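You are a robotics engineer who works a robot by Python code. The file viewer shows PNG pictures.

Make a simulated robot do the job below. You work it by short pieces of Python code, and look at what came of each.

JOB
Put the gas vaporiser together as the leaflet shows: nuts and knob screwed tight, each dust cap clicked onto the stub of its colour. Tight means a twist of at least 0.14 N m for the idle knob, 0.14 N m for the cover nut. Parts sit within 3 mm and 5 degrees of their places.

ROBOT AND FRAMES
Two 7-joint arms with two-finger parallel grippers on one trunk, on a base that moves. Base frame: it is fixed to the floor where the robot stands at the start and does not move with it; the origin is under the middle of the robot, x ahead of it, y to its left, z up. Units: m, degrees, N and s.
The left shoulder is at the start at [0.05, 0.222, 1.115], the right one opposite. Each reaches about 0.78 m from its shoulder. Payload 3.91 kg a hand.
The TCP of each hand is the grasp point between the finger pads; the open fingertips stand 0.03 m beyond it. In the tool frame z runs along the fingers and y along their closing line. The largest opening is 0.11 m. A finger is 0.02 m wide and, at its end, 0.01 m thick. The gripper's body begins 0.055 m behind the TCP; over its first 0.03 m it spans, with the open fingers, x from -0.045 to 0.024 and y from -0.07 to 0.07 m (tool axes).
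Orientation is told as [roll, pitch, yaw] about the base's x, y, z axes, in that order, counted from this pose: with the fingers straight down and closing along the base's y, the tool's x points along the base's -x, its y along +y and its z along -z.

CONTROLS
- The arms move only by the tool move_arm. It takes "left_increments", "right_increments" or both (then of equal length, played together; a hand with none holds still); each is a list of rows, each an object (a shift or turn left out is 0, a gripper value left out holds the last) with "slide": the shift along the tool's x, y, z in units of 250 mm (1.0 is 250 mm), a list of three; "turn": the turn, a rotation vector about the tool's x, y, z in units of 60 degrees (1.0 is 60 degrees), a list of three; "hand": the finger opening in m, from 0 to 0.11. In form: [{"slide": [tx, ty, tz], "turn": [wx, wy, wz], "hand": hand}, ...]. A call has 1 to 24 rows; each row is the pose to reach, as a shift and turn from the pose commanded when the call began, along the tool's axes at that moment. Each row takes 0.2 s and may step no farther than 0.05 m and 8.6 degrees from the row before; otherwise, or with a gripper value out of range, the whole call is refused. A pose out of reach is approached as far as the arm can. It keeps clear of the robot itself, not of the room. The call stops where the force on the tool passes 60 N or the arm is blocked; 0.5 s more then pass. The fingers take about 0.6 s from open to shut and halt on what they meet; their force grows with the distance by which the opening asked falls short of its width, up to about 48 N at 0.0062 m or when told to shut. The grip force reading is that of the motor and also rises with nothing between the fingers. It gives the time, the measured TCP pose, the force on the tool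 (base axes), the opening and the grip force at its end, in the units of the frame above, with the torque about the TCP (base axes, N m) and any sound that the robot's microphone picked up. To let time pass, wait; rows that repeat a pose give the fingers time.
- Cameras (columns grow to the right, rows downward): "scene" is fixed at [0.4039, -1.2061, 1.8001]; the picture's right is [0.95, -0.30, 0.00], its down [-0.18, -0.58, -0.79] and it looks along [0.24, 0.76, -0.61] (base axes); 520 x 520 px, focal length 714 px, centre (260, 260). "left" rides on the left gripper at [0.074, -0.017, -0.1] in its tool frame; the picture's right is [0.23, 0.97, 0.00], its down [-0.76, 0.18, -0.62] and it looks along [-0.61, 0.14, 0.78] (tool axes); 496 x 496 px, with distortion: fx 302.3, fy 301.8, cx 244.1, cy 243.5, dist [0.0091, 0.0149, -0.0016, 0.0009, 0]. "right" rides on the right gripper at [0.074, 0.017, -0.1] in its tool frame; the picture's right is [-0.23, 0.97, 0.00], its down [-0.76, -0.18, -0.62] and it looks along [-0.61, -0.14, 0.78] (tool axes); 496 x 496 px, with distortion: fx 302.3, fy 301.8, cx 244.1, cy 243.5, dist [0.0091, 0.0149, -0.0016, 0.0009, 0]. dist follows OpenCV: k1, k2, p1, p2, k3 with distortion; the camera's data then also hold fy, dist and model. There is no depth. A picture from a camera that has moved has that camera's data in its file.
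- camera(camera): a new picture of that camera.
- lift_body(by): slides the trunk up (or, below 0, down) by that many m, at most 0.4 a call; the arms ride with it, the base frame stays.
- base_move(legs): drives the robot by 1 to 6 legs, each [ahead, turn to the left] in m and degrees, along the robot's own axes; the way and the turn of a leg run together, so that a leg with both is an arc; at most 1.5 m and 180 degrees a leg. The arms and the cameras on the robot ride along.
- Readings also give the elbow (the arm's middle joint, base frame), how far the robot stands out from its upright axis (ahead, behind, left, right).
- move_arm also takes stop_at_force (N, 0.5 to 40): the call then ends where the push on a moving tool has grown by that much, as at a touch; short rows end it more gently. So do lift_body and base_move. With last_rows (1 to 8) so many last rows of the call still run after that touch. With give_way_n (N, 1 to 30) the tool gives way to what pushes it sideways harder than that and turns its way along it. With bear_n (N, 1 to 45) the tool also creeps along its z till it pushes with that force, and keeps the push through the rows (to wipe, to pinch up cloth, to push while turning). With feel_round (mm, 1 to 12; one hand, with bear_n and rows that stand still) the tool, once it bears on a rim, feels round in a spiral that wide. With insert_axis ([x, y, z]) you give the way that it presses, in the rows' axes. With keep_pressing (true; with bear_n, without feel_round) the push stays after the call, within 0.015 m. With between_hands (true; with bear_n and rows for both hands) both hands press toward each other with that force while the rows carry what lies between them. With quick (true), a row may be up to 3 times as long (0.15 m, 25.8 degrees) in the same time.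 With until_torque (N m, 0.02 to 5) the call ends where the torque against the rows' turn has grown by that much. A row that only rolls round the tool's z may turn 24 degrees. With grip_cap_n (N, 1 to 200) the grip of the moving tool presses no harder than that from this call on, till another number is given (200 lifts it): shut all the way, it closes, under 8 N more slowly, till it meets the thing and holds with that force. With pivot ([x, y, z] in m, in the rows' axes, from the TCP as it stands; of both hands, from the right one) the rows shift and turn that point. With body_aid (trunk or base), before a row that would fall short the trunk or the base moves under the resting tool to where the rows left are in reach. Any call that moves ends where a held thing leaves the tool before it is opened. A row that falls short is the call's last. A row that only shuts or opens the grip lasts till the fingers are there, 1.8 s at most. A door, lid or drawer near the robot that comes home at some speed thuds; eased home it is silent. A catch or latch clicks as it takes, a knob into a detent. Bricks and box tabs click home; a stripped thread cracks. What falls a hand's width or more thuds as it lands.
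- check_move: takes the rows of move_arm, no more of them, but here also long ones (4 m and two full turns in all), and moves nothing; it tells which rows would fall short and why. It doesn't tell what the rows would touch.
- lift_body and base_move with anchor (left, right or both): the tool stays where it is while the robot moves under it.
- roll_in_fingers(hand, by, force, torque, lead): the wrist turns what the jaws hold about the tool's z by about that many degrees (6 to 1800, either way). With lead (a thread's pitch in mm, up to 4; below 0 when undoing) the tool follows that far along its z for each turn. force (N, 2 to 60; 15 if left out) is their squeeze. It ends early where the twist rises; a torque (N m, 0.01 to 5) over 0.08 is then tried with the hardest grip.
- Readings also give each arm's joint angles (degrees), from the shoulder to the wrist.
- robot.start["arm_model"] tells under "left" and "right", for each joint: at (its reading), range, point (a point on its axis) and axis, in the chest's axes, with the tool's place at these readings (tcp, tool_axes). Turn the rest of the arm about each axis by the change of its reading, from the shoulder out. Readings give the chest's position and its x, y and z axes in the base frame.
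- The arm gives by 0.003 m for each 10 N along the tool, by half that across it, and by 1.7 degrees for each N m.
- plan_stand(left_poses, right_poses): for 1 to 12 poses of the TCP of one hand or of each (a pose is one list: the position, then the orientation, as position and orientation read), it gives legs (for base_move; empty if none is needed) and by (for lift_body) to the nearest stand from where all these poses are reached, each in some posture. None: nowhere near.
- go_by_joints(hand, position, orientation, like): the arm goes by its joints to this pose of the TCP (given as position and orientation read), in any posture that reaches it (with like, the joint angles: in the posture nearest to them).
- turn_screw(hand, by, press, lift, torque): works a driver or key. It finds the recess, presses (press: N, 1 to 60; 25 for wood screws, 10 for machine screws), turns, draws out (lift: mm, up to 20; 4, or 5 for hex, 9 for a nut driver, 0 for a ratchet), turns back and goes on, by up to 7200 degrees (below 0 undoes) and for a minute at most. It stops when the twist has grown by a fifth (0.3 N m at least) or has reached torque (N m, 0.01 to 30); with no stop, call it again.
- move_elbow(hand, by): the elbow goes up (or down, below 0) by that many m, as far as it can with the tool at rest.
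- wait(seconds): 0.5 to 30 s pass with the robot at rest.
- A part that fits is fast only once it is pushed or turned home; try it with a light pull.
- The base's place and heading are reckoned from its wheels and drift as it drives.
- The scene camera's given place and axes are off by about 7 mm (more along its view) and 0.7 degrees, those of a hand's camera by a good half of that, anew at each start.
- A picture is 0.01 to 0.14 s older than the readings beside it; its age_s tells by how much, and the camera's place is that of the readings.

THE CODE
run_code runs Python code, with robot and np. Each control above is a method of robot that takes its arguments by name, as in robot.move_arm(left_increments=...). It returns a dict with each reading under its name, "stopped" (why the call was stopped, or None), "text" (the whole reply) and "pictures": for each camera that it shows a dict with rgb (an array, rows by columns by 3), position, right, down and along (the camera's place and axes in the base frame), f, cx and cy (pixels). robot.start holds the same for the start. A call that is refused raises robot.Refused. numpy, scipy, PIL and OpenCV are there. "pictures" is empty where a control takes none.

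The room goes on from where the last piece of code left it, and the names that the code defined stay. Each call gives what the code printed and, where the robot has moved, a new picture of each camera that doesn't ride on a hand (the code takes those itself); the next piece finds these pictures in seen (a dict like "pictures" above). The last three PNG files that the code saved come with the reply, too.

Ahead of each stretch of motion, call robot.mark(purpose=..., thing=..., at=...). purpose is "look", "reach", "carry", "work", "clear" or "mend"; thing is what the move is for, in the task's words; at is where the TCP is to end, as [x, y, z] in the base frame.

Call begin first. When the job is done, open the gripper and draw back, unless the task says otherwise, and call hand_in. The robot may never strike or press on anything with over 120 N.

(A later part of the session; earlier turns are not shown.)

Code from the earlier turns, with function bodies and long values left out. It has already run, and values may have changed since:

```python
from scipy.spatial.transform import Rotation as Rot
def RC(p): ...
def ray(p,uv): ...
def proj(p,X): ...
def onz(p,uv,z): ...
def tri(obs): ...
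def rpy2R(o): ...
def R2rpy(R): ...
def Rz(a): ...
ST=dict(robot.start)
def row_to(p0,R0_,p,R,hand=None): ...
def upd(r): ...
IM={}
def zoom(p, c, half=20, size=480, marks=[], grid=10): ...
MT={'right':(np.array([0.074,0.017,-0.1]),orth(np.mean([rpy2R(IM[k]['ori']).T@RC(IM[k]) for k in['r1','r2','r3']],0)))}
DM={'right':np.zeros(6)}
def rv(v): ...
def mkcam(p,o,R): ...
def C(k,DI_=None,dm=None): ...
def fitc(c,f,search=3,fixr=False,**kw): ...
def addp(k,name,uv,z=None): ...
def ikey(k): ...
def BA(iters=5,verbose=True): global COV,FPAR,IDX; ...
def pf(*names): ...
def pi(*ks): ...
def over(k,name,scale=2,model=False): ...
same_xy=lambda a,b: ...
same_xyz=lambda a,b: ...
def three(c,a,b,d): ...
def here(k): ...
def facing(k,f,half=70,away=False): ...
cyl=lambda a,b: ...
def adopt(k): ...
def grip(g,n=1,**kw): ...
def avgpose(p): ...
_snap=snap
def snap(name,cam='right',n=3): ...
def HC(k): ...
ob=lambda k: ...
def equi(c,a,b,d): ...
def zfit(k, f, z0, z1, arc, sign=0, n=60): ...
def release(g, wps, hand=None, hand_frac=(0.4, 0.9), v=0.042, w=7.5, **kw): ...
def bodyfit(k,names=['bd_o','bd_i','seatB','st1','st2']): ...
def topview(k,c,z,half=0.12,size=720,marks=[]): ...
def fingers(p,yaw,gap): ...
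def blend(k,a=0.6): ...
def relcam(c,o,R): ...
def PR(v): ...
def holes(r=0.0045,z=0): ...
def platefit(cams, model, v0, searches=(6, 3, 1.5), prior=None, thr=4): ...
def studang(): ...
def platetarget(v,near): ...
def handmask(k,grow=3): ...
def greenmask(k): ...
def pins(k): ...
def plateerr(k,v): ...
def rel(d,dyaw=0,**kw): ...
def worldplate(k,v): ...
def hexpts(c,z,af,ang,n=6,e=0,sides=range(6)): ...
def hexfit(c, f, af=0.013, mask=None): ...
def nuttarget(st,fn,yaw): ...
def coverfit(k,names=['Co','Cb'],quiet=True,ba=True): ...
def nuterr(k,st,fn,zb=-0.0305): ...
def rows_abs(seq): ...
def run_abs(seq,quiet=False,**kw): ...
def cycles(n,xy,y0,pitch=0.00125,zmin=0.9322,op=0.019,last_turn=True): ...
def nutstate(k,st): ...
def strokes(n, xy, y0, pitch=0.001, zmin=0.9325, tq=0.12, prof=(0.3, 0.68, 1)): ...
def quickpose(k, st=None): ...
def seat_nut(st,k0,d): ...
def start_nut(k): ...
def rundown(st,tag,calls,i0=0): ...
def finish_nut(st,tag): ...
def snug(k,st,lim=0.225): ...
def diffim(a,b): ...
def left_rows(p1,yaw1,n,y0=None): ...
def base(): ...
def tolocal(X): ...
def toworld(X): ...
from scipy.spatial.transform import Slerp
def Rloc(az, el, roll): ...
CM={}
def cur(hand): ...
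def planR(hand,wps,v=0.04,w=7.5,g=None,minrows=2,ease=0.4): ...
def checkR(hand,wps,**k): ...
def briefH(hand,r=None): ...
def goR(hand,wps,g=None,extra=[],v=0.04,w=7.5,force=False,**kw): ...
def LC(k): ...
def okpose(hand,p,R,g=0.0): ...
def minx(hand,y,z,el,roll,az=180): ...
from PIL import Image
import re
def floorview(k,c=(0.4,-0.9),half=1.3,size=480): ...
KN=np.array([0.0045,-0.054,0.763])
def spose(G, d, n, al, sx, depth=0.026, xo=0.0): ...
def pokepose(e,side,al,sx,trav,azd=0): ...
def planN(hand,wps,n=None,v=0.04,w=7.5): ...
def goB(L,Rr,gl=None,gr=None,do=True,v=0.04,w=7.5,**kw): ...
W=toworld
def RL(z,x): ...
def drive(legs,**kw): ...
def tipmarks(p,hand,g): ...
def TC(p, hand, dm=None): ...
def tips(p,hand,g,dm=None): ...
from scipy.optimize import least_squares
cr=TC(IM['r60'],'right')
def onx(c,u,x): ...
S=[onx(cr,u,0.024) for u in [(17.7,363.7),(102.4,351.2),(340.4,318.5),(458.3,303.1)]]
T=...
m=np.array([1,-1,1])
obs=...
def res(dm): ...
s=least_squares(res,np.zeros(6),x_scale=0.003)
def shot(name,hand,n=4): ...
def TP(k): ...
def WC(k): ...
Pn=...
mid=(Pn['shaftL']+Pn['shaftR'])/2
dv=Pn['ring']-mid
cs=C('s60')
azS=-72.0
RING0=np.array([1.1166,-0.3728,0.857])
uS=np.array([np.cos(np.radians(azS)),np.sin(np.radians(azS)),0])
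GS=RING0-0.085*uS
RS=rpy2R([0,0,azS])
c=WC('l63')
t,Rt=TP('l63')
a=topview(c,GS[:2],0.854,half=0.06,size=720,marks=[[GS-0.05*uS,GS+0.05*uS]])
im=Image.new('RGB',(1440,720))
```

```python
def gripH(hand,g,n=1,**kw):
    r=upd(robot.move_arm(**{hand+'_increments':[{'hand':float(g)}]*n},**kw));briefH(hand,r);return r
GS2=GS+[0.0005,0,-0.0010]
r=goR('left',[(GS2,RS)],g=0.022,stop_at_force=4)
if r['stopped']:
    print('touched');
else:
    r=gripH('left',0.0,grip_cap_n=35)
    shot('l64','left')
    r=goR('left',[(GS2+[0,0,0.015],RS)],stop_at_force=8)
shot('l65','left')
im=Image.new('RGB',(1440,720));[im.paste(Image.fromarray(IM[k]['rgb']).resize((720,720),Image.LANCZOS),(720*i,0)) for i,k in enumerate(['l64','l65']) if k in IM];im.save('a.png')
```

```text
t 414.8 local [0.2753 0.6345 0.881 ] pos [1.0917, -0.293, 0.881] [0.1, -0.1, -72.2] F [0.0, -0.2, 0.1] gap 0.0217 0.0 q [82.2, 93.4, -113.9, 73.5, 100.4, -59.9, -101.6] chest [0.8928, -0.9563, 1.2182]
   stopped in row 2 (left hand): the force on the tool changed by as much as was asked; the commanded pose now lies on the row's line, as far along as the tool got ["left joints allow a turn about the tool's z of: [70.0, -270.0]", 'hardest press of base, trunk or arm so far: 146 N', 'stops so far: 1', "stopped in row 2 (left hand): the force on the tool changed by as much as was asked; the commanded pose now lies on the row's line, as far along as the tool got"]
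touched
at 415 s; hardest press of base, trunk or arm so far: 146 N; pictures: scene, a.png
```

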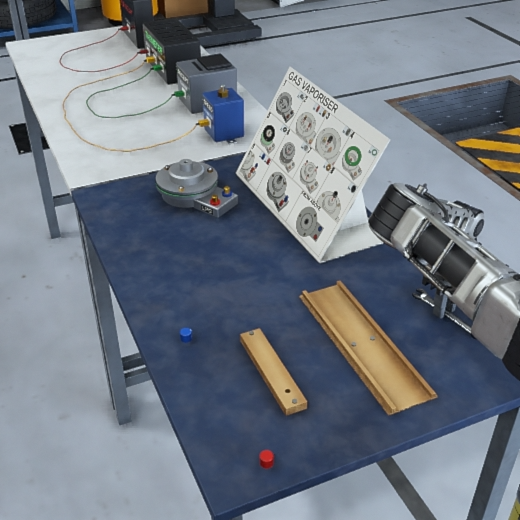

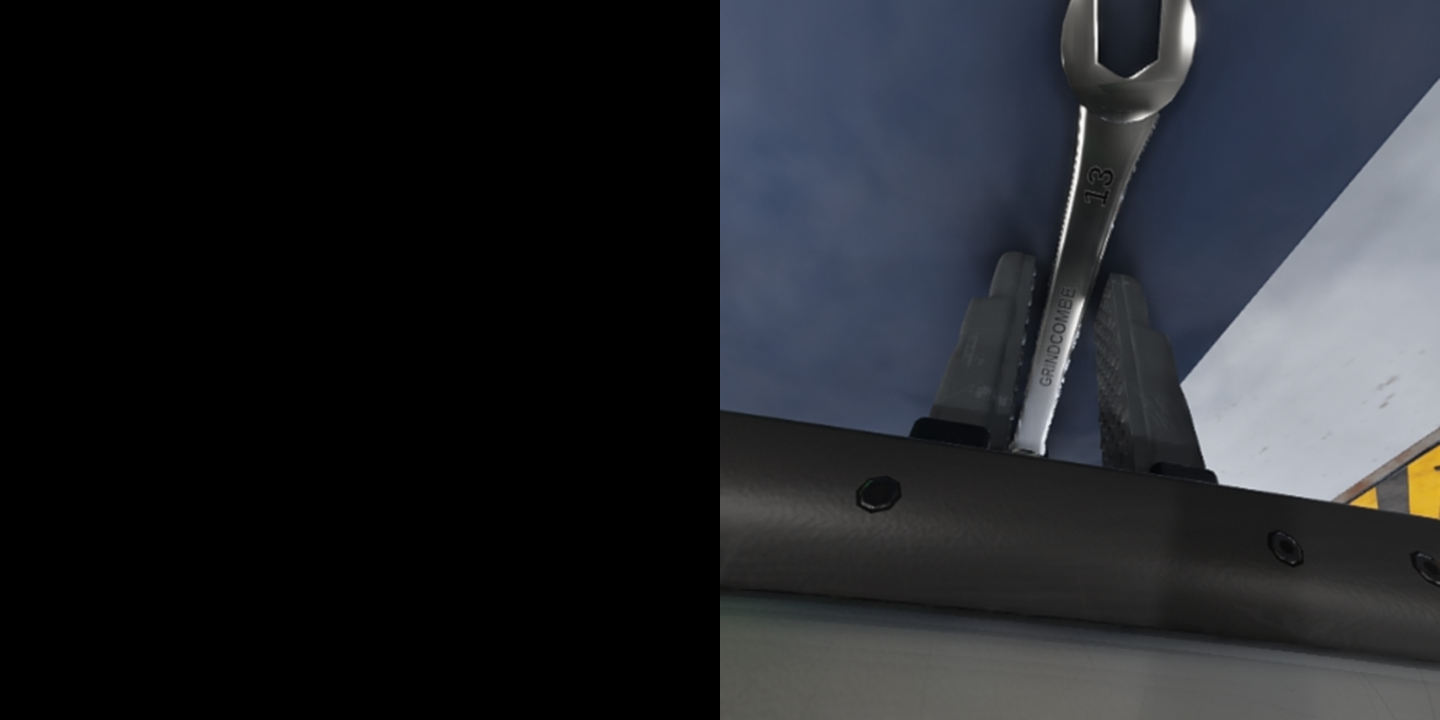

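```python
r=gripH('left',0.0,grip_cap_n=35)
shot('l66','left');GS3=TP('l66')[0]
r=goR('left',[(cur('left')[0]+[0,0,0.015],RS)],stop_at_force=8)
shot('l67','left')
im=Image.new('RGB',(1440,720));[im.paste(Image.fromarray(IM[k]['rgb']).resize((720,720),Image.LANCZOS),(720*i,0)) for i,k in enumerate(['l66','l67']) if k in IM];im.save('a.png')
```

```text
t 415.4 local [0.2751 0.6345 0.881 ] pos [1.0915, -0.293, 0.881] [0.1, -0.1, -72.2] F [-0.5, 0.1, -0.1] gap 0.0134 32.1 q [82.2, 93.4, -113.8, 73.5, 100.4, -59.9, -101.6] chest [0.8928, -0.9563, 1.2182]
   None ['left_mean force: [-0.21, 0.04, 0.21]', 'right_mean force: [-0.43, 0.02, 0.08]', "left joints allow a turn about the tool's z of: [70.0, -270.0]", 'hardest press of base, trunk or arm so far: 146 N', 'stops so far: 1']
t 416.4 local [0.2748 0.6341 0.8955] pos [1.0912, -0.2935, 0.8955] [0.1, 0.1, -71.5] F [-0.3, 0.9, -0.3] gap 0.0133 32.1 q [83.2, 95.0, -111.5, 75.0, 98.5, -62.9, -100.4] chest [0.8927, -0.9563, 1.2182]
   None ["left joints allow a turn about the tool's z of: [70.0, -270.0]", 'hardest press of base, trunk or arm so far: 146 N', 'stops so far: 1']
at 416 s; hardest press of base, trunk or arm so far: 146 N; pictures: scene, a.png
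```

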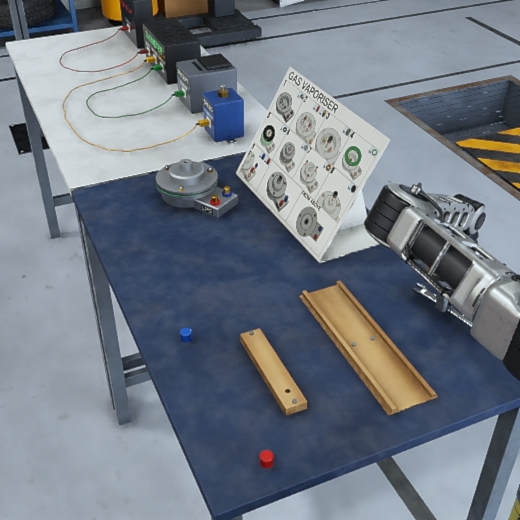

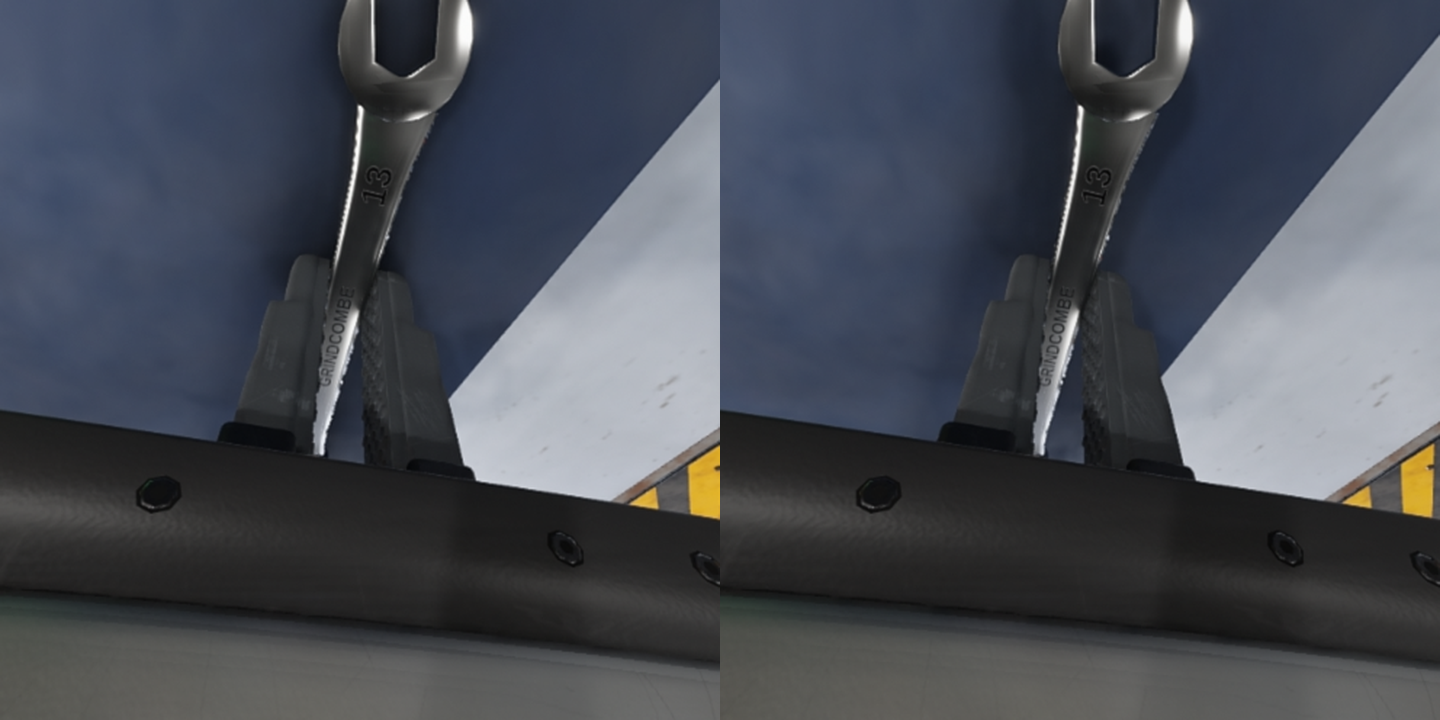

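```python
robot.mark(purpose='mend',thing='spanner, to free the jammed idle knob',at=list(map(float,W([0.358,0.04,0.986]))))
r=goR('left',[(W([0.30,0.56,0.96]),Rloc(279,0,0)),(W([0.38,0.28,0.99]),Rloc(273,0,0)),(W([0.358,0.04,0.986]),Rloc(270,0,0))],v=0.035)
shot('l68','left');shot('r68','right')
t,Rt=TP('l68');ring=t+Rt@[-0.0837,0,0.0275];tr,Rr=TP('r68');print('ring in right tool',Rr.T@(ring-tr))
line=np.array([t+Rt@[x,0,0.0275] for x in(-0.094,-0.0837,-0.073,-0.04,0.04,0.071)])
im=Image.new('RGB',(1440,720));im.paste(zoom(IM['l68'],(248,248),248,720,marks=[proj(WC('l68'),line)],grid=50),(0,0));im.paste(zoom(IM['r68'],proj(WC('r68'),ring),60,720,marks=[proj(WC('r68'),line)]),(720,0));im.save('a.png')
```

```text
t 420.8 local [0.3598 0.0421 0.9833] pos [1.2467, -0.871, 0.9833] [-0.1, -0.2, -82.8] F [-0.1, 0.0, -1.0] gap 0.0133 32.3 q [88.1, 24.8, -96.4, 111.9, 85.7, -83.9, -2.0] chest [0.8928, -0.9564, 1.2168]
   None ["left joints allow a turn about the tool's z of: [170.0, -170.0]", 'hardest press of base, trunk or arm so far: 146 N', 'stops so far: 1']
ring in right tool [0.0016 0.0015 0.0804]
at 421 s; hardest press of base, trunk or arm so far: 146 N; pictures: scene, a.png
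```

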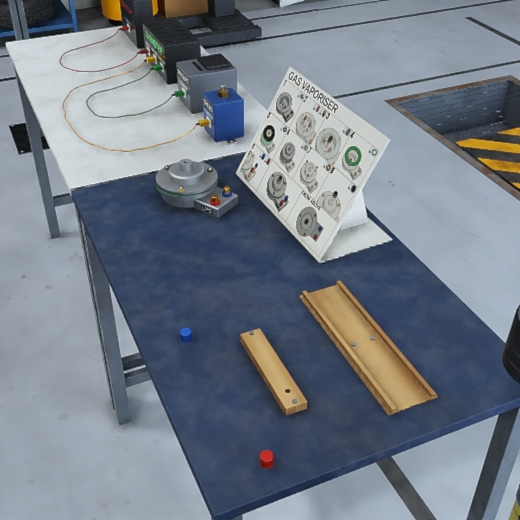

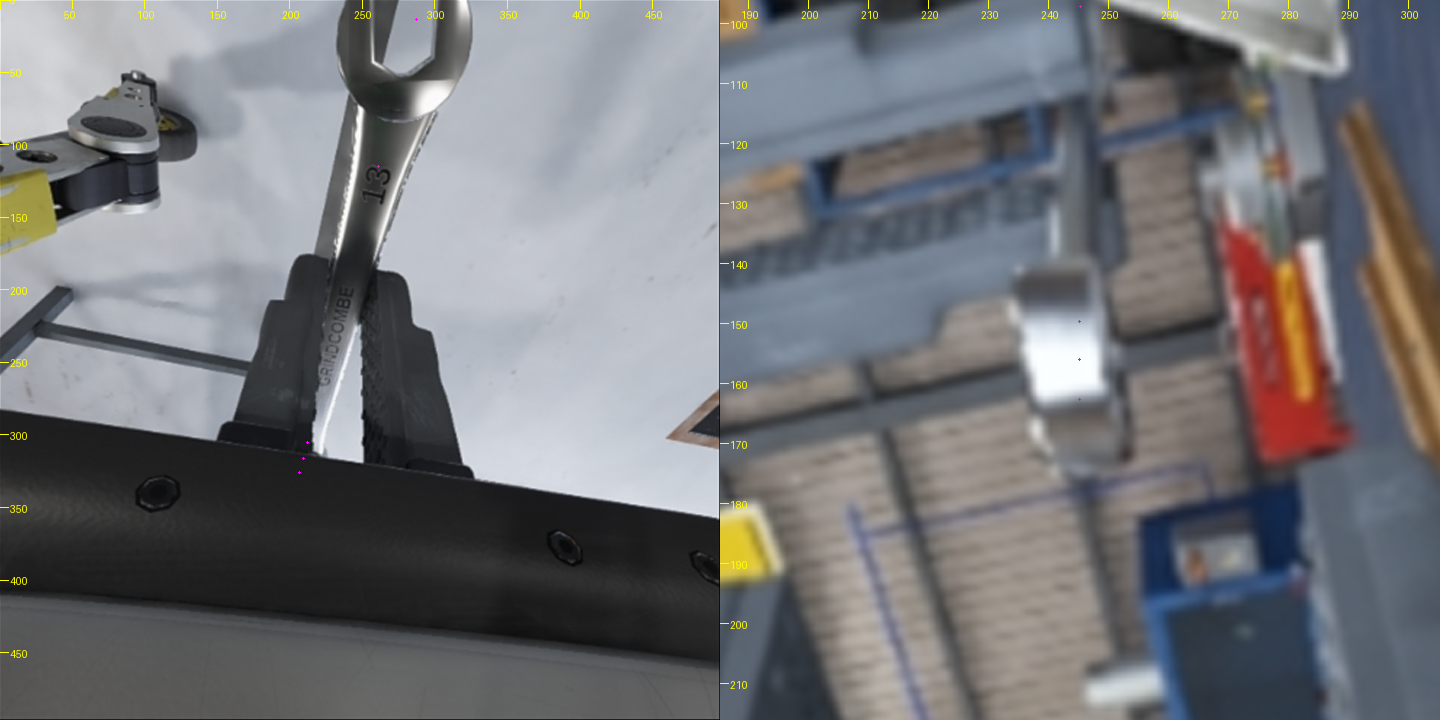

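```python
CM.pop('right',None)
pH=tr+Rr@[0.001,0.0004,0.0635];RH=Rr.copy()
robot.mark(purpose='mend',thing='spanner, to free the jammed idle knob',at=list(map(float,pH)))
r=goR('right',[(pH,RH)],g=0.022,v=0.025)
shot('l69','left');shot('r69','right')
t,Rt=TP('l69');ring=t+Rt@[-0.0837,0,0.0265];tr,Rr=TP('r69');print('ring in right tool',Rr.T@(ring-tr))
cT=TC(IM['r69'],'right');ang=np.linspace(0,2*np.pi,24)
mk=[proj(cT,np.c_[0.0105*np.cos(ang),np.full(24,s_*0.0045),0.017+0.0105*np.sin(ang)]) for s_ in(1,-1)]
zoom(IM['r69'],(243,185),60,900,marks=mk).save('a.png')
```

```text
t 422.0 local [ 0.3591 -0.0584  0.957 ] pos [1.2581, -0.9708, 0.957] [-89.9, -0.2, -173.4] F [-1.2, -1.1, 0.5] gap 0.0221 0.2 q [33.2, 50.5, -67.1, 100.5, -21.0, 44.3, -23.4] chest [0.8928, -0.9564, 1.2168]
   None ["right joints allow a turn about the tool's z of: [250.0, -180.0]", 'hardest press of base, trunk or arm so far: 146 N', 'stops so far: 1']
ring in right tool [ 0.0015 -0.0009  0.0169]
at 422 s; hardest press of base, trunk or arm so far: 146 N; pictures: scene, a.png
```

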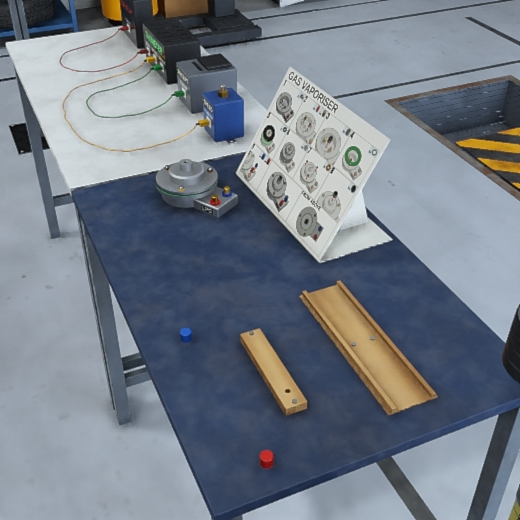

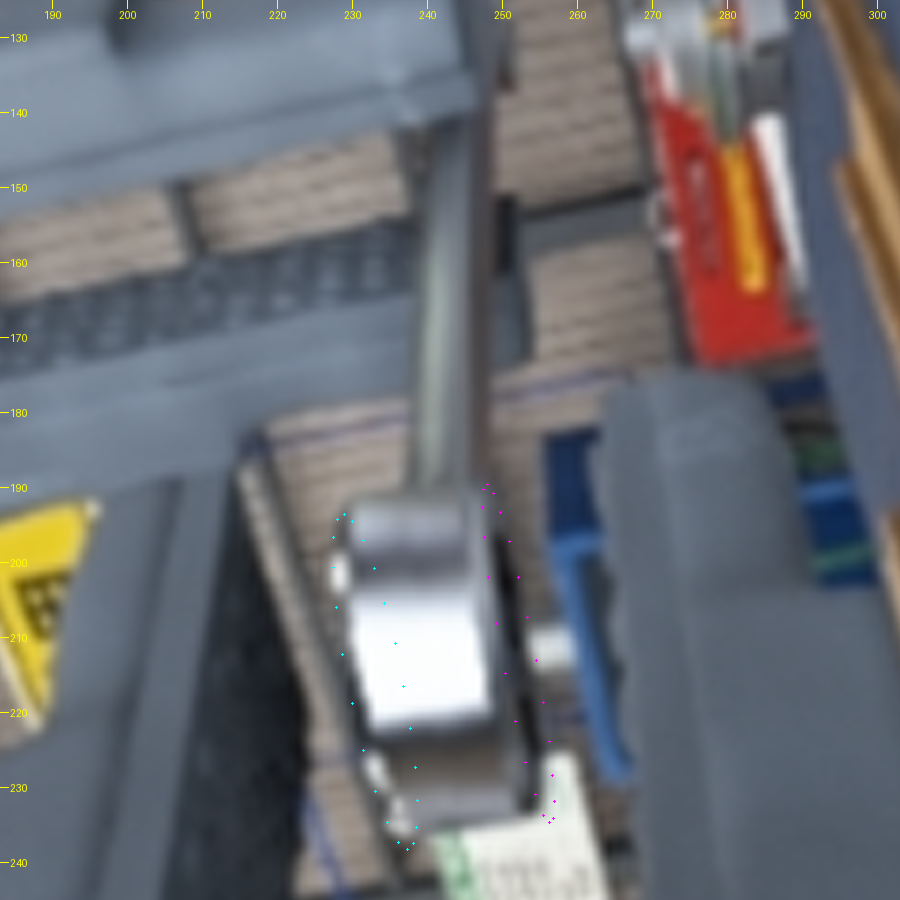

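```python
r=gripH('right',0.0,grip_cap_n=45)
if 0.005<ST['right_finger_gap']<0.013 and ST['right_finger_force']>20:
    HO={h:(tolocal(TP(k)[0]),Rz(-base()[2])@TP(k)[1]) for h,k in(('left','l69'),('right','r69'))}
    r=gripH('left',0.035)
shot('l70','left');shot('r70','right')
im=Image.new('RGB',(1440,720));im.paste(zoom(IM['l70'],(248,248),248,720,grid=50),(0,0));im.paste(zoom(IM['r70'],(243,165),80,720,marks=mk),(720,0));im.save('a.png')
```

```text
t 422.7 local [ 0.3591 -0.0586  0.9566] pos [1.2581, -0.971, 0.9566] [-89.7, -0.3, -173.4] F [0.3, -0.1, 0.5] gap 0.0085 48.2 q [33.2, 50.6, -67.2, 100.5, -21.0, 44.2, -23.2] chest [0.8928, -0.9564, 1.2168]
   None ['left_mean force: [-0.19, -0.04, -0.51]', 'right_mean force: [0.2, 0.22, 0.07]', "right joints allow a turn about the tool's z of: [250.0, -180.0]", 'hardest press of base, trunk or arm so far: 146 N', 'stops so far: 1']
t 423.3 local [0.3603 0.0422 0.9835] pos [1.2472, -0.8708, 0.9835] [-0.1, 0.1, -83.0] F [0.4, 0.6, -0.1] gap 0.0352 0.0 q [88.1, 24.8, -96.4, 111.8, 85.8, -84.0, -2.2] chest [0.8929, -0.9564, 1.2168]
   None ['left_mean force: [0.32, -0.11, 0.02]', 'right_mean force: [0.13, 0.01, -0.12]', "left joints allow a turn about the tool's z of: [170.0, -170.0]", 'hardest press of base, trunk or arm so far: 146 N', 'stops so far: 1']
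at 423 s; hardest press of base, trunk or arm so far: 146 N; pictures: scene, a.png
```

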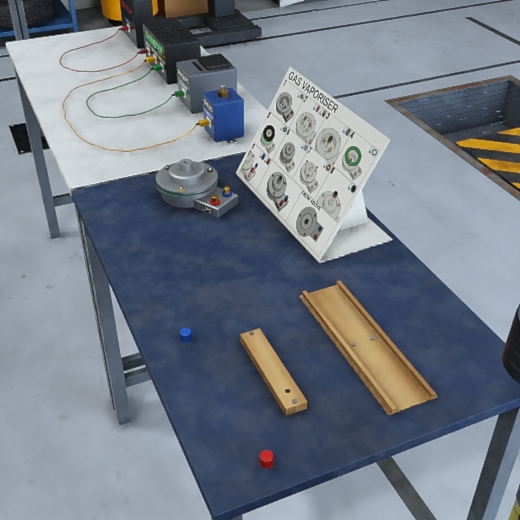

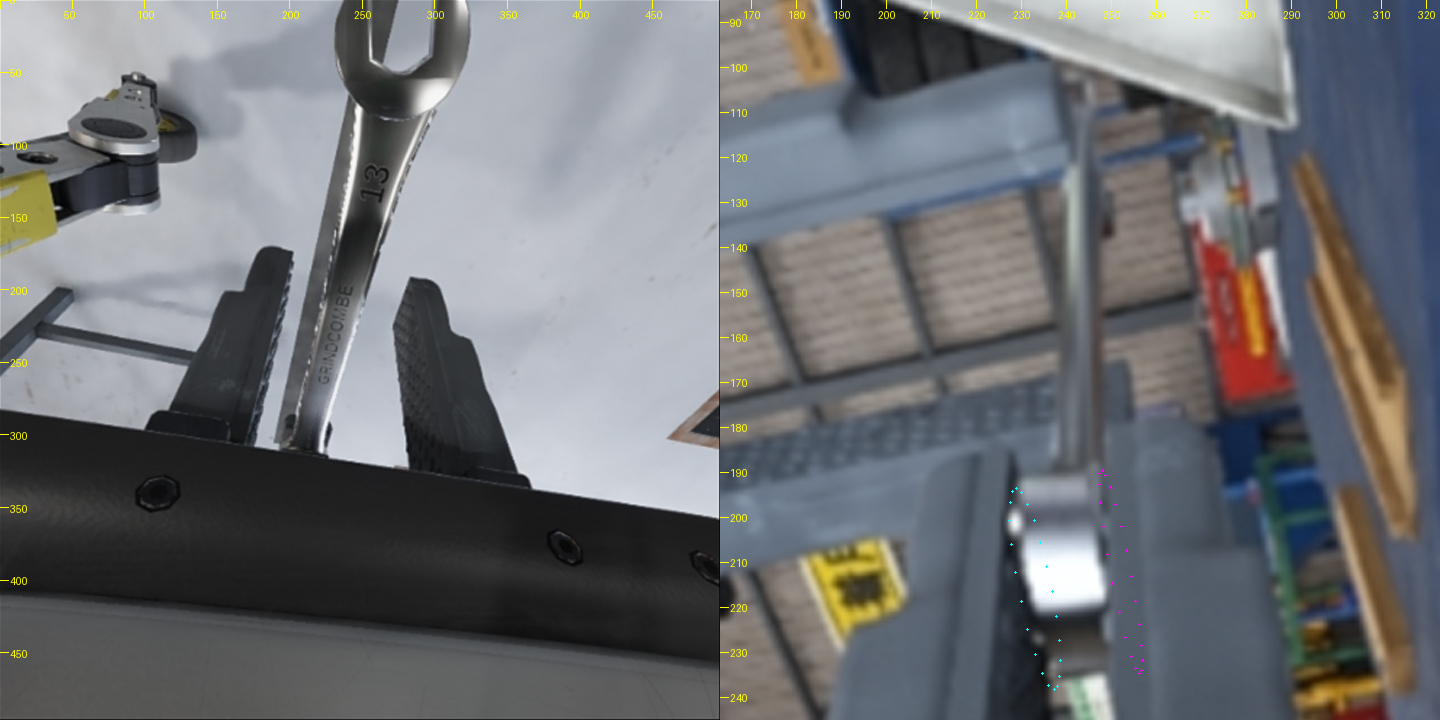

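```python
robot.mark(purpose='mend',thing='idle knob jammed at the hip',at=list(map(float,W([0.38,0.27,1.07]))))
r=goR('left',[(W([0.36,0.06,1.03]),Rloc(268,0,0)),(W([0.38,0.27,1.07]),Rloc(235,0,0))])
r=drive([[-0.8,60]])
EE=62;e=np.radians(EE);dP=np.array([-np.sin(e),0,-np.cos(e)])
robot.mark(purpose='mend',thing='idle knob jammed at the hip',at=list(map(float,W(KN-dP*0.28))))
if not r['stopped']:
    r=goR('right',[(W(KN-dP*0.37),Rloc(180,EE,0)),(W(KN-dP*0.28),Rloc(180,EE,0))])
shot('l71','left');shot('r71','right')
im=Image.new('RGB',(1488,992));im.paste(Image.fromarray(IM['r71']['rgb']).resize((992,992),Image.LANCZOS),(0,0));im.paste(Image.fromarray(IM['l71']['rgb']),(992,0));im.save('a.png')
```

```text
t 425.6 local [0.3804 0.27   1.0661] pos [1.2398, -0.6423, 1.0661] [-0.1, 0.0, -118.0] F [0.0, -0.2, 0.3] gap 0.0352 0.0 q [96.2, 65.8, -89.5, 117.6, 95.1, -94.4, -72.6] chest [0.8922, -0.9563, 1.2188]
   None ["left joints allow a turn about the tool's z of: [100.0, -240.0]", 'hardest press of base, trunk or arm so far: 146 N', 'stops so far: 1']
base [ 0.2752 -1.4232 66.6   ]
t 430.0 local [0.386  0.2681 1.0679] pos [0.1824, -0.9625, 1.0679] [-0.3, 0.1, -58.2] F [0.3, 0.0, -0.4] gap 0.0352 0.1 q [96.2, 65.8, -89.4, 117.6, 95.1, -94.5, -72.6] chest [0.2782, -1.4207, 1.219]
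t 430.0 local [ 0.366  -0.0603  0.9572] pos [0.4759, -1.1112, 0.9572] [-89.8, 0.0, -113.4] F [0.6, -0.1, 0.3] gap 0.0086 48.4 q [33.1, 50.2, -67.2, 99.9, -21.1, 44.5, -23.6] chest [0.2782, -1.4207, 1.219]
   None ['hardest press of base, trunk or arm so far: 146 N', 'stops so far: 1', 'cut short: leg 1']
t 434.2 local [ 0.2615 -0.0562  0.8948] pos [0.4305, -1.2058, 0.8948] [0.2, -61.7, -113.9] F [4.3, 8.4, 3.2] gap 0.0086 48.4 q [73.3, 15.4, -112.8, 80.2, -46.5, 91.0, 56.2] chest [0.278, -1.4212, 1.2192]
   None ["right joints allow a turn about the tool's z of: [130.0, -240.0]", 'the trunk leant on something, up to 9 N', 'hardest press of base, trunk or arm so far: 146 N', 'stops so far: 1']
at 434 s; hardest press of base, trunk or arm so far: 146 N; pictures: scene, a.png
```

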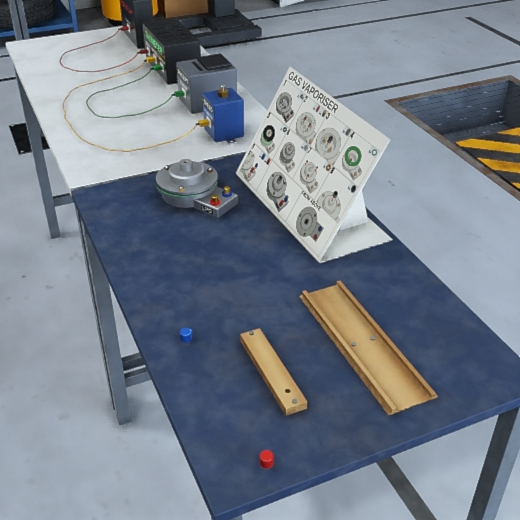

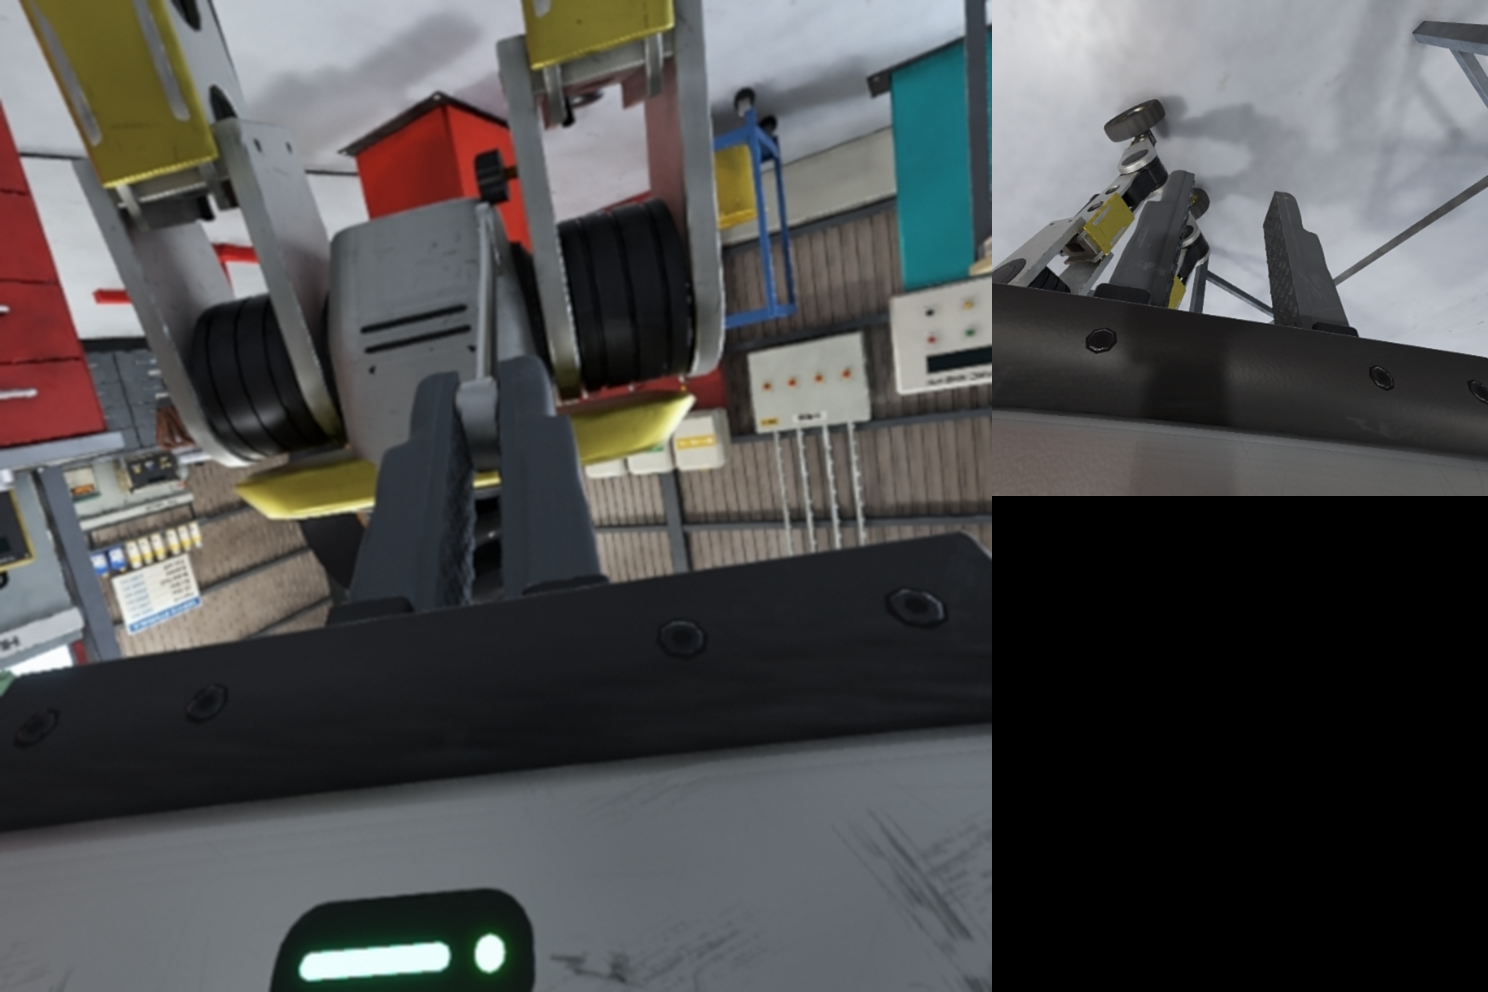

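```python
print(ST['chest axes'],ST['right_moment'])
def chestframe():
    c=np.array(ST['chest position']);A_=np.array(ST['chest axes']);return np.array([c[0],c[1],0]),np.degrees(np.arctan2(A_[0,1],A_[0,0]))
IM['r71']['cf']=IM['l71']['cf']=chestframe();IM['l60']['cf']=(np.array([-0.1223,-0.2021,0]),29.35)
for k in['l57','l58','l59','r60']: IM[k]['cf']=IM['l60']['cf']
def BC(k):
    o,h=IM[k]['cf'];return relcam(WC(k),o,Rz(h))
for k in['l57','l58','l59','l60','r71']: print(k,BC(k)['position'],IM[k].get('base'))
t,Rt=TP('r71');o,h=IM['r71']['cf'];tl=Rz(-h)@(t-o);Rl=Rz(-h)@Rt;print('tcp',tl,'tip',tl+Rl@[0,0,0.172])
sp=np.array([[x,0,z] for x,z in[(0.0065,0.03),(0.0065,0.08),(0.008,0.13),(0.014,0.155),(0.008,0.172),(-0.008,0.172)]])
a=zoom(IM['r71'],(240,130),75,740,marks=[proj(TC(IM['r71'],'right'),sp),proj(BC('r71'),KN)])
b=zoom(IM['l60'],(190,230),110,740,marks=[proj(BC('l60'),KN)])
im=Image.new('RGB',(1480,740));im.paste(a,(0,0));im.paste(b,(740,0));im.save('a.png')
a=zoom(IM['l57'],proj(BC('l57'),np.array([0.05,-0.02,0.81])),60,740,marks=[proj(BC('l57'),KN),proj(BC('l57'),tl+Rl@[0,0,0.172])])
b=zoom(IM['l58'],proj(BC('l58'),np.array([0.05,-0.02,0.81])),110,740,marks=[proj(BC('l58'),KN),proj(BC('l58'),tl+Rl@[0,0,0.172])])
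im=Image.new('RGB',(1480,740));im.paste(a,(0,0));im.paste(b,(740,0));im.save('b.png')
```

```text
[[0.4002, 0.9164, -0.0001], [-0.9164, 0.4002, 0.0], [0.0, 0.0001, 1.0]] [0.03, -0.07, 0.04]
l57 [0.4168 0.2169 1.2803] [-0.1214 -0.2022 29.4   ]
l58 [0.3541 0.0926 0.8946] [-0.1214 -0.2022 29.4   ]
l59 [ 0.273  -0.0419  0.7991] [-0.1214 -0.2022 29.4   ]
l60 [ 0.273  -0.0419  0.7991] [-0.1214 -0.2022 29.4   ]
r71 [ 0.3825 -0.0715  0.8773] [ 0.2751 -1.4235 66.6   ]
tcp [ 0.2584 -0.0532  0.8947] tip [ 0.107  -0.0531  0.8131]
at 434 s; hardest press of base, trunk or arm so far: 146 N; pictures: a.png, b.png
```

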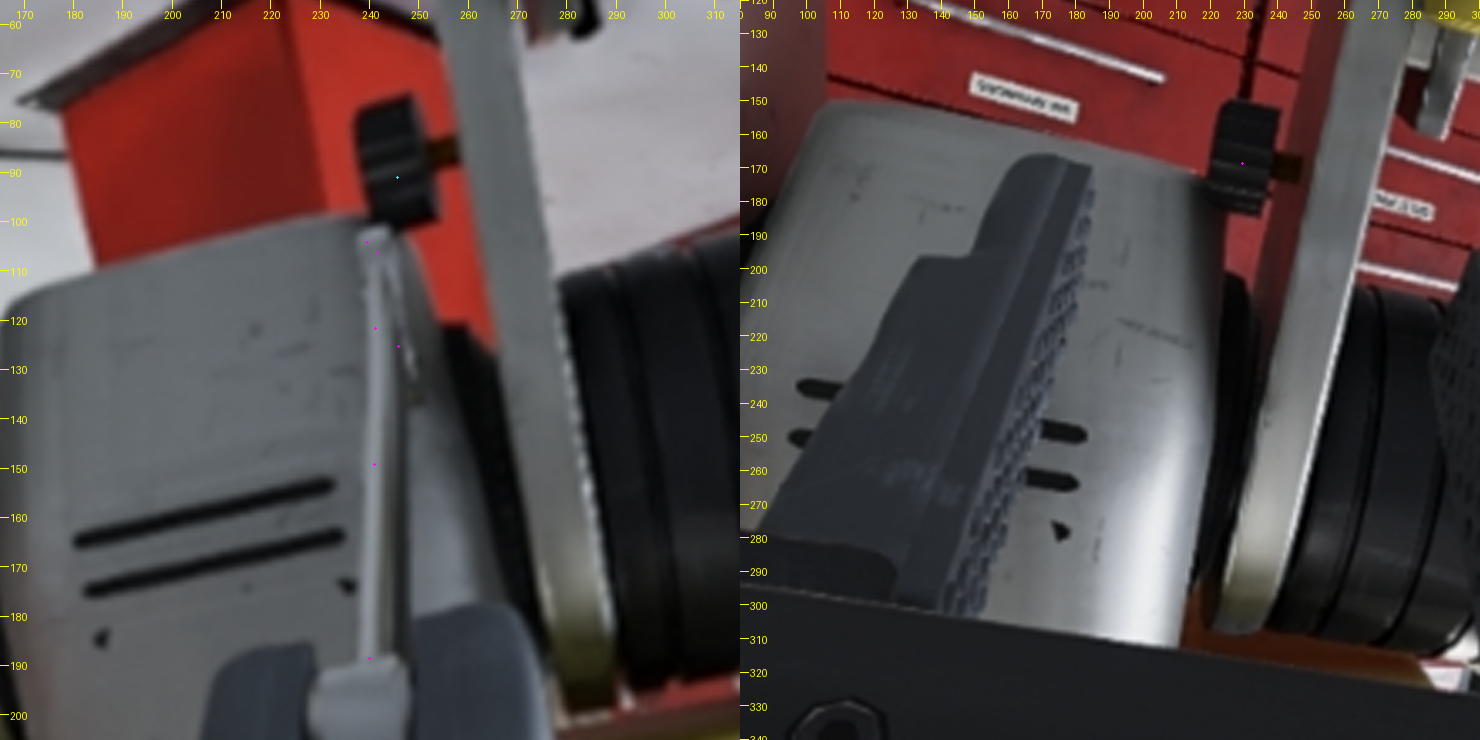

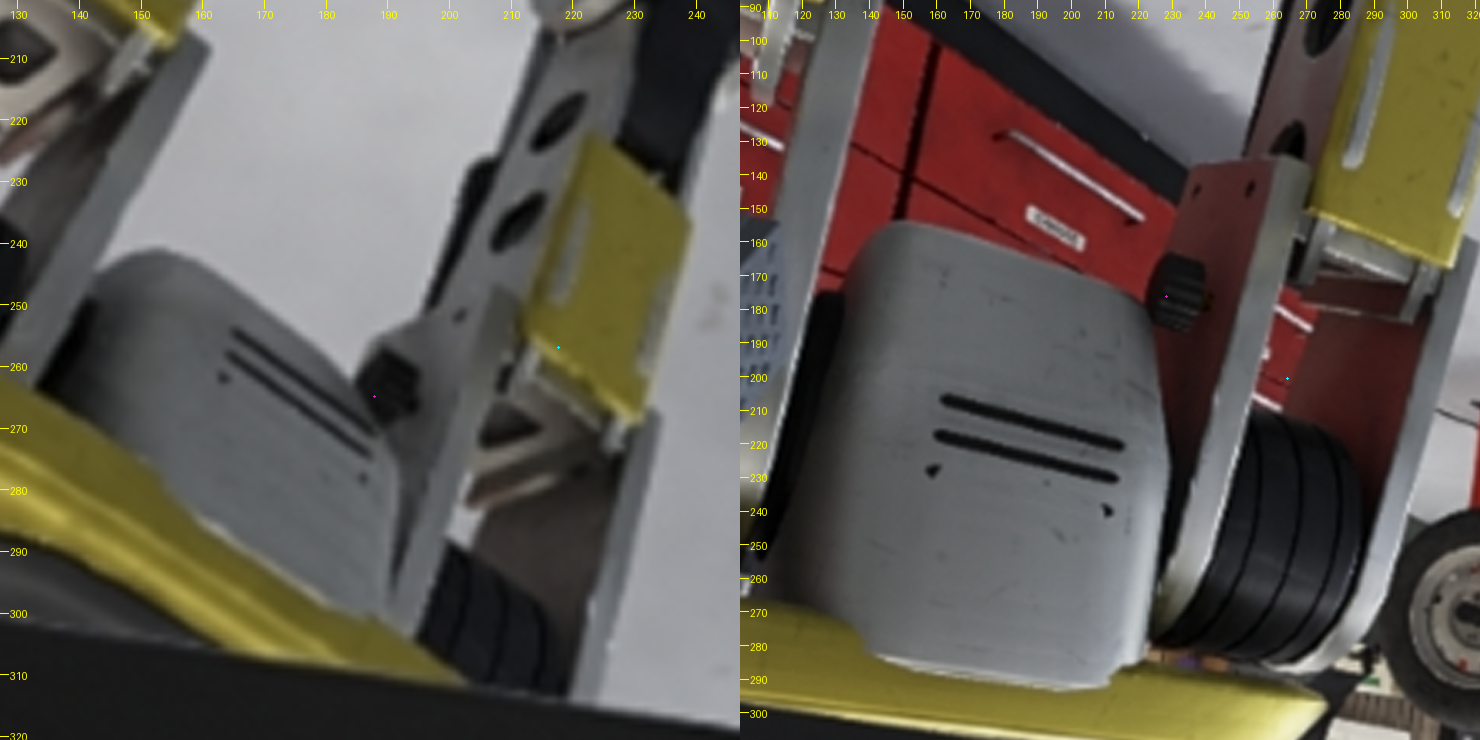

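```python
print(tri([(BC('l58'),np.array([259.,134])),(BC('l57'),np.array([207.,247])),(BC('r71'),np.array([249.,20]))]))
print('knob',tri([(BC('l58'),np.array([231.,175])),(BC('l57'),np.array([190.,263])),(BC('r71'),np.array([245.3,88.5])),(BC('l60'),np.array([229.,167.5]))]))
print('slot',tri([(BC('l58'),np.array([210.5,240])),(BC('l57'),np.array([186.,278])),(BC('r71'),np.array([235.5,174])),(BC('l60'),np.array([175.5,278]))]))
print('waist',tri([(BC('l58'),np.array([276.,298])),(BC('r71'),np.array([348.,199]))]))
def B2W(X): o,h=chestframe();return Rz(h)@np.array(X,float)+o
def W2B(X): o,h=chestframe();return Rz(-h)@(np.array(X,float)-o)
def RB(az,el,roll): return Rz(chestframe()[1]-base()[2])@Rloc(az,el,roll)
def minx2(hand,y,z,el,roll,az=180):
    R_=RB(az,el,roll);p0,R0_=cur(hand);xs=np.r_[0.28,0.23,np.arange(0.21,-0.005,-0.01)]
    t=robot.check_move(**{hand+'_increments':[row_to(p0,R0_,B2W([x,y,z])-R_[:,2]*0.03,R_) for x in xs]})['text']
    if 'every row' in t: return ' 0.00 '
    i=int(re.search(r'row (\d+)',t).group(1));why=re.search(r': ([^;]*);',t[t.index('('):]).group(1)
    return ('%5.2f'%xs[i-2] if i>1 else ' none')+(' ' if 'body' in why else why[0])
ys=[0.03,0.0,-0.03,-0.055,-0.1,-0.15,-0.2]
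for el,roll in[(70,0),(70,90),(70,-90)]:
    print(el,roll,ys)
    for z in [0.92,0.86,0.82,0.79,0.775,0.76,0.745,0.73,0.70]:
        print('%.3f'%z,*[minx2('right',y,z,el,roll) for y in ys])
```

```text
(array([ 0.0414, -0.0711,  0.7115]), [array([ 1.7, -0.3]), array([-0.5,  0.1]), array([-0.7,  0.7])])
knob (array([ 0.0127, -0.0538,  0.7631]), [array([-0.2, -0.4]), array([0.1, 0.1]), array([-0.5,  0.5]), array([0.8, 0. ])])
slot (array([ 0.0488, -0.028 ,  0.8552]), [array([-0.3, -0. ]), array([0.2, 0.2]), array([-0.5,  0. ]), array([ 0.4, -0.2])])
waist (array([ 0.0193, -0.1467,  0.9078]), [array([-0. ,  0.1]), array([-0. , -0.1])])
70 0 [0.03, 0.0, -0.03, -0.055, -0.1, -0.15, -0.2]
0.920  0.10   0.10   0.10   0.10   0.10   0.10   0.03 
0.860  0.10   0.10   0.10   0.10   0.10   0.10   0.03 
0.820  nonej  nonej  0.10   0.10   0.10   0.10   0.03 
0.790  nonej  nonej  nonej  nonej  0.10   0.10   0.03 
0.775  none   nonet  nonej  nonej  0.10   0.10   0.03 
0.760  nonet  nonet  nonej  nonej  nonej  nonej  0.15 
0.745  nonet  nonet  nonej  nonej  nonej  nonej  nonej
0.730  nonej  nonet  nonej  nonet  nonej  nonej  nonej
0.700  nonet  nonet  nonet  nonet  nonet  nonet  nonet
70 90 [0.03, 0.0, -0.03, -0.055, -0.1, -0.15, -0.2]
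0.920  0.10   0.10   0.10   0.10   0.10   0.10   0.02 
0.860  0.10   0.10   0.10   0.10   0.10   0.10   0.02 
0.820  nonej  nonej  0.10   0.10   0.10   0.10   0.02 
0.790  nonej  nonej  nonej  nonej  0.10   0.10   0.02 
0.775  nonej  nonej  nonej  nonej  0.10   0.10   0.05 
0.760  none   nonej  nonej  nonej  nonej  nonej  0.06 
0.745  nonej  nonet  nonej  nonej  nonej  nonej  nonej
0.730  nonet  none   nonej  nonej  nonej  nonej  nonej
0.700  nonet  nonet  nonej  nonej  nonej  nonej  nonej
70 -90 [0.03, 0.0, -0.03, -0.055, -0.1, -0.15, -0.2]
0.920  0.10   0.10   0.10   0.10   0.10   0.10   0.00 
0.860  0.10   0.10   0.10   0.10   0.10   0.10   0.00 
0.820  nonej  nonej  0.10   0.10   0.10   0.10   0.00 
0.790  nonej  nonej  nonej  nonej  0.10   0.10   0.00 
0.775  nonej  nonej  nonej  nonej  0.10   0.10   0.05 
0.760  nonej  nonej  nonej  nonej  nonej  nonej  0.06 
0.745  nonej  nonej  nonej  nonej  nonej  nonej  nonej
0.730  nonet  nonej  nonej  nonej  nonej  nonej  nonej
0.700  nonet  nonej  nonet  nonet  nonej  nonet  nonet
at 434 s; hardest press of base, trunk or arm so far: 146 N; pictures: scene
```

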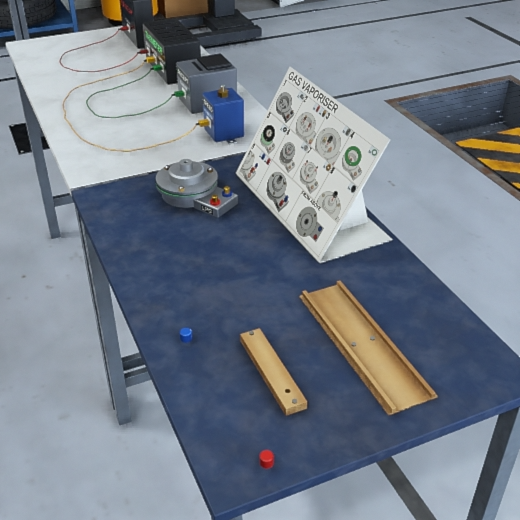

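```python
def probe(hand,P0,P1,R_,via=[],n=19,g=None):
    p0,R0_=cur(hand);P0=np.array(P0,float);P1=np.array(P1,float);Ps=[P0+(P1-P0)*a for a in np.linspace(0,1,n)]
    rows=[row_to(p0,R0_,B2W(v)-R_[:,2]*0.03,R_,g) for v in list(via)+Ps]
    t=robot.check_move(**{hand+'_increments':rows})['text']
    if 'every row' in t: return None,'free'
    i=int(re.search(r'row (\d+)',t).group(1))-len(via);why=re.search(r': ([^;]*);',t[t.index('('):]).group(1)
    return (Ps[i-2] if i>1 else None),why
def fmt(res,ax):
    P,why=res
    if why=='free': return '  free '
    return ('%6.3f'%P[ax] if P is not None else '  none')+(' ' if 'body' in why else why[0])
print('min z from above, hand el 25 toward -x')
ys=[0.0,-0.055,-0.1,-0.15,-0.2,-0.25]
print('     ',ys)
for x in [0.115,0.125,0.135,0.145,0.155,0.165,0.18,0.2,0.23]:
    print('%.3f'%x,*[fmt(probe('right',[x,y,0.80],[x,y,0.60],RB(180,25,0),via=[[0.24,y,0.86]],n=21),2) for y in ys])
print('max y from the right side, hand el 60 toward +y')
xs=[-0.2,-0.15,-0.1,-0.05,0,0.05,0.1,0.15]
print('     ',xs)
for z in [0.86,0.82,0.80,0.785,0.77,0.755,0.74,0.72,0.69]:
    print('%.3f'%z,*[fmt(probe('right',[x,-0.3,z],[x,-0.1,z],RB(90,60,0),via=[[0.28,-0.2,0.88],[0.15,-0.34,0.86]],n=21),1) for x in xs])
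```

```text
min z from above, hand el 25 toward -x
      [0.0, -0.055, -0.1, -0.15, -0.2, -0.25]
0.115  0.760   0.760   0.760   0.760   0.760    free 
0.125  0.760   0.760   0.760   0.760   0.760    free 
0.135  0.760   0.760   0.760   0.760   0.760    free 
0.145  0.760   0.760   0.760   0.760   0.760    free 
0.155  0.750   0.750   0.750   0.750   0.750    free 
0.165   free    free    free    free    free    free 
0.180   free    free    free    free    free    free 
0.200   free    free    free    free    free    free 
0.230   free    free    free    free    free    free 
max y from the right side, hand el 60 toward +y
      [-0.2, -0.15, -0.1, -0.05, 0, 0.05, 0.1, 0.15]
0.860   free    free  -0.170  -0.160  -0.160  -0.160  -0.160    free 
0.820   free    free  -0.160  -0.160  -0.160  -0.160  -0.160    free 
0.800   free    free  -0.160  -0.160  -0.160  -0.160  -0.160    free 
0.785   free    free  -0.160  -0.160  -0.160  -0.160  -0.160    free 
0.770   free    free  -0.160  -0.160  -0.160  -0.160  -0.160    free 
0.755   free  -0.190  -0.190  -0.190  -0.190  -0.190  -0.190  -0.190 
0.740   free  -0.200  -0.200  -0.200  -0.200  -0.200  -0.200  -0.200 
0.720   free  -0.200  -0.200  -0.200  -0.200  -0.200  -0.200  -0.200 
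0.690   free  -0.200  -0.200  -0.200  -0.200  -0.200  -0.200  -0.200
at 434 s; hardest press of base, trunk or arm so far: 146 N; pictures: scene
```

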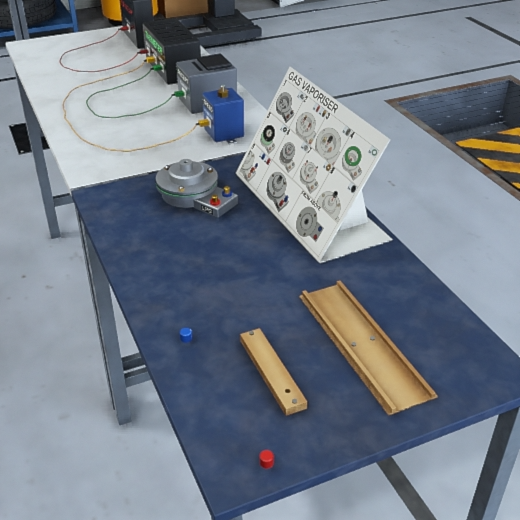

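```python
print('horizontal hand from the right; max y of the fingertips')
for roll in [0,180]:
    print(roll,*['%.3f:%s'%(z,fmt(probe('right',[0.0,-0.26,z],[0.0,-0.08,z],RB(90,90,roll),via=[[0.28,-0.2,0.88],[0.2,-0.32,0.86]],n=19),1)) for z in [0.755,0.76,0.765,0.77,0.775,0.78,0.785,0.79,0.80]])
for roll in [0,180]:
    print(roll,probe('right',[0.0,-0.14,0.772],[0.0,-0.14,0.79],RB(90,90,roll),via=[[0.28,-0.2,0.88],[0.2,-0.32,0.86],[0,-0.26,0.772]],n=19),
     probe('right',[0.0,-0.14,0.772],[0.0,-0.14,0.754],RB(90,90,roll),via=[[0.28,-0.2,0.88],[0.2,-0.32,0.86],[0,-0.26,0.772]],n=19))
```

```text
horizontal hand from the right; max y of the fingertips
0 0.755:-0.190  0.760:-0.190  0.765:-0.110  0.770:-0.160  0.775:-0.160  0.780:-0.160  0.785:-0.160  0.790:-0.160  0.800:-0.160 
180 0.755:-0.190  0.760:-0.190  0.765:-0.110  0.770:-0.140  0.775:-0.160  0.780:-0.160  0.785:-0.160  0.790:-0.160  0.800:-0.160 
0 (None, "the arm would meet the robot's body") (None, "the arm would meet the robot's body")
180 (None, "the arm would meet the robot's body") (None, "the arm would meet the robot's body")
at 434 s; hardest press of base, trunk or arm so far: 146 N; pictures: scene
```

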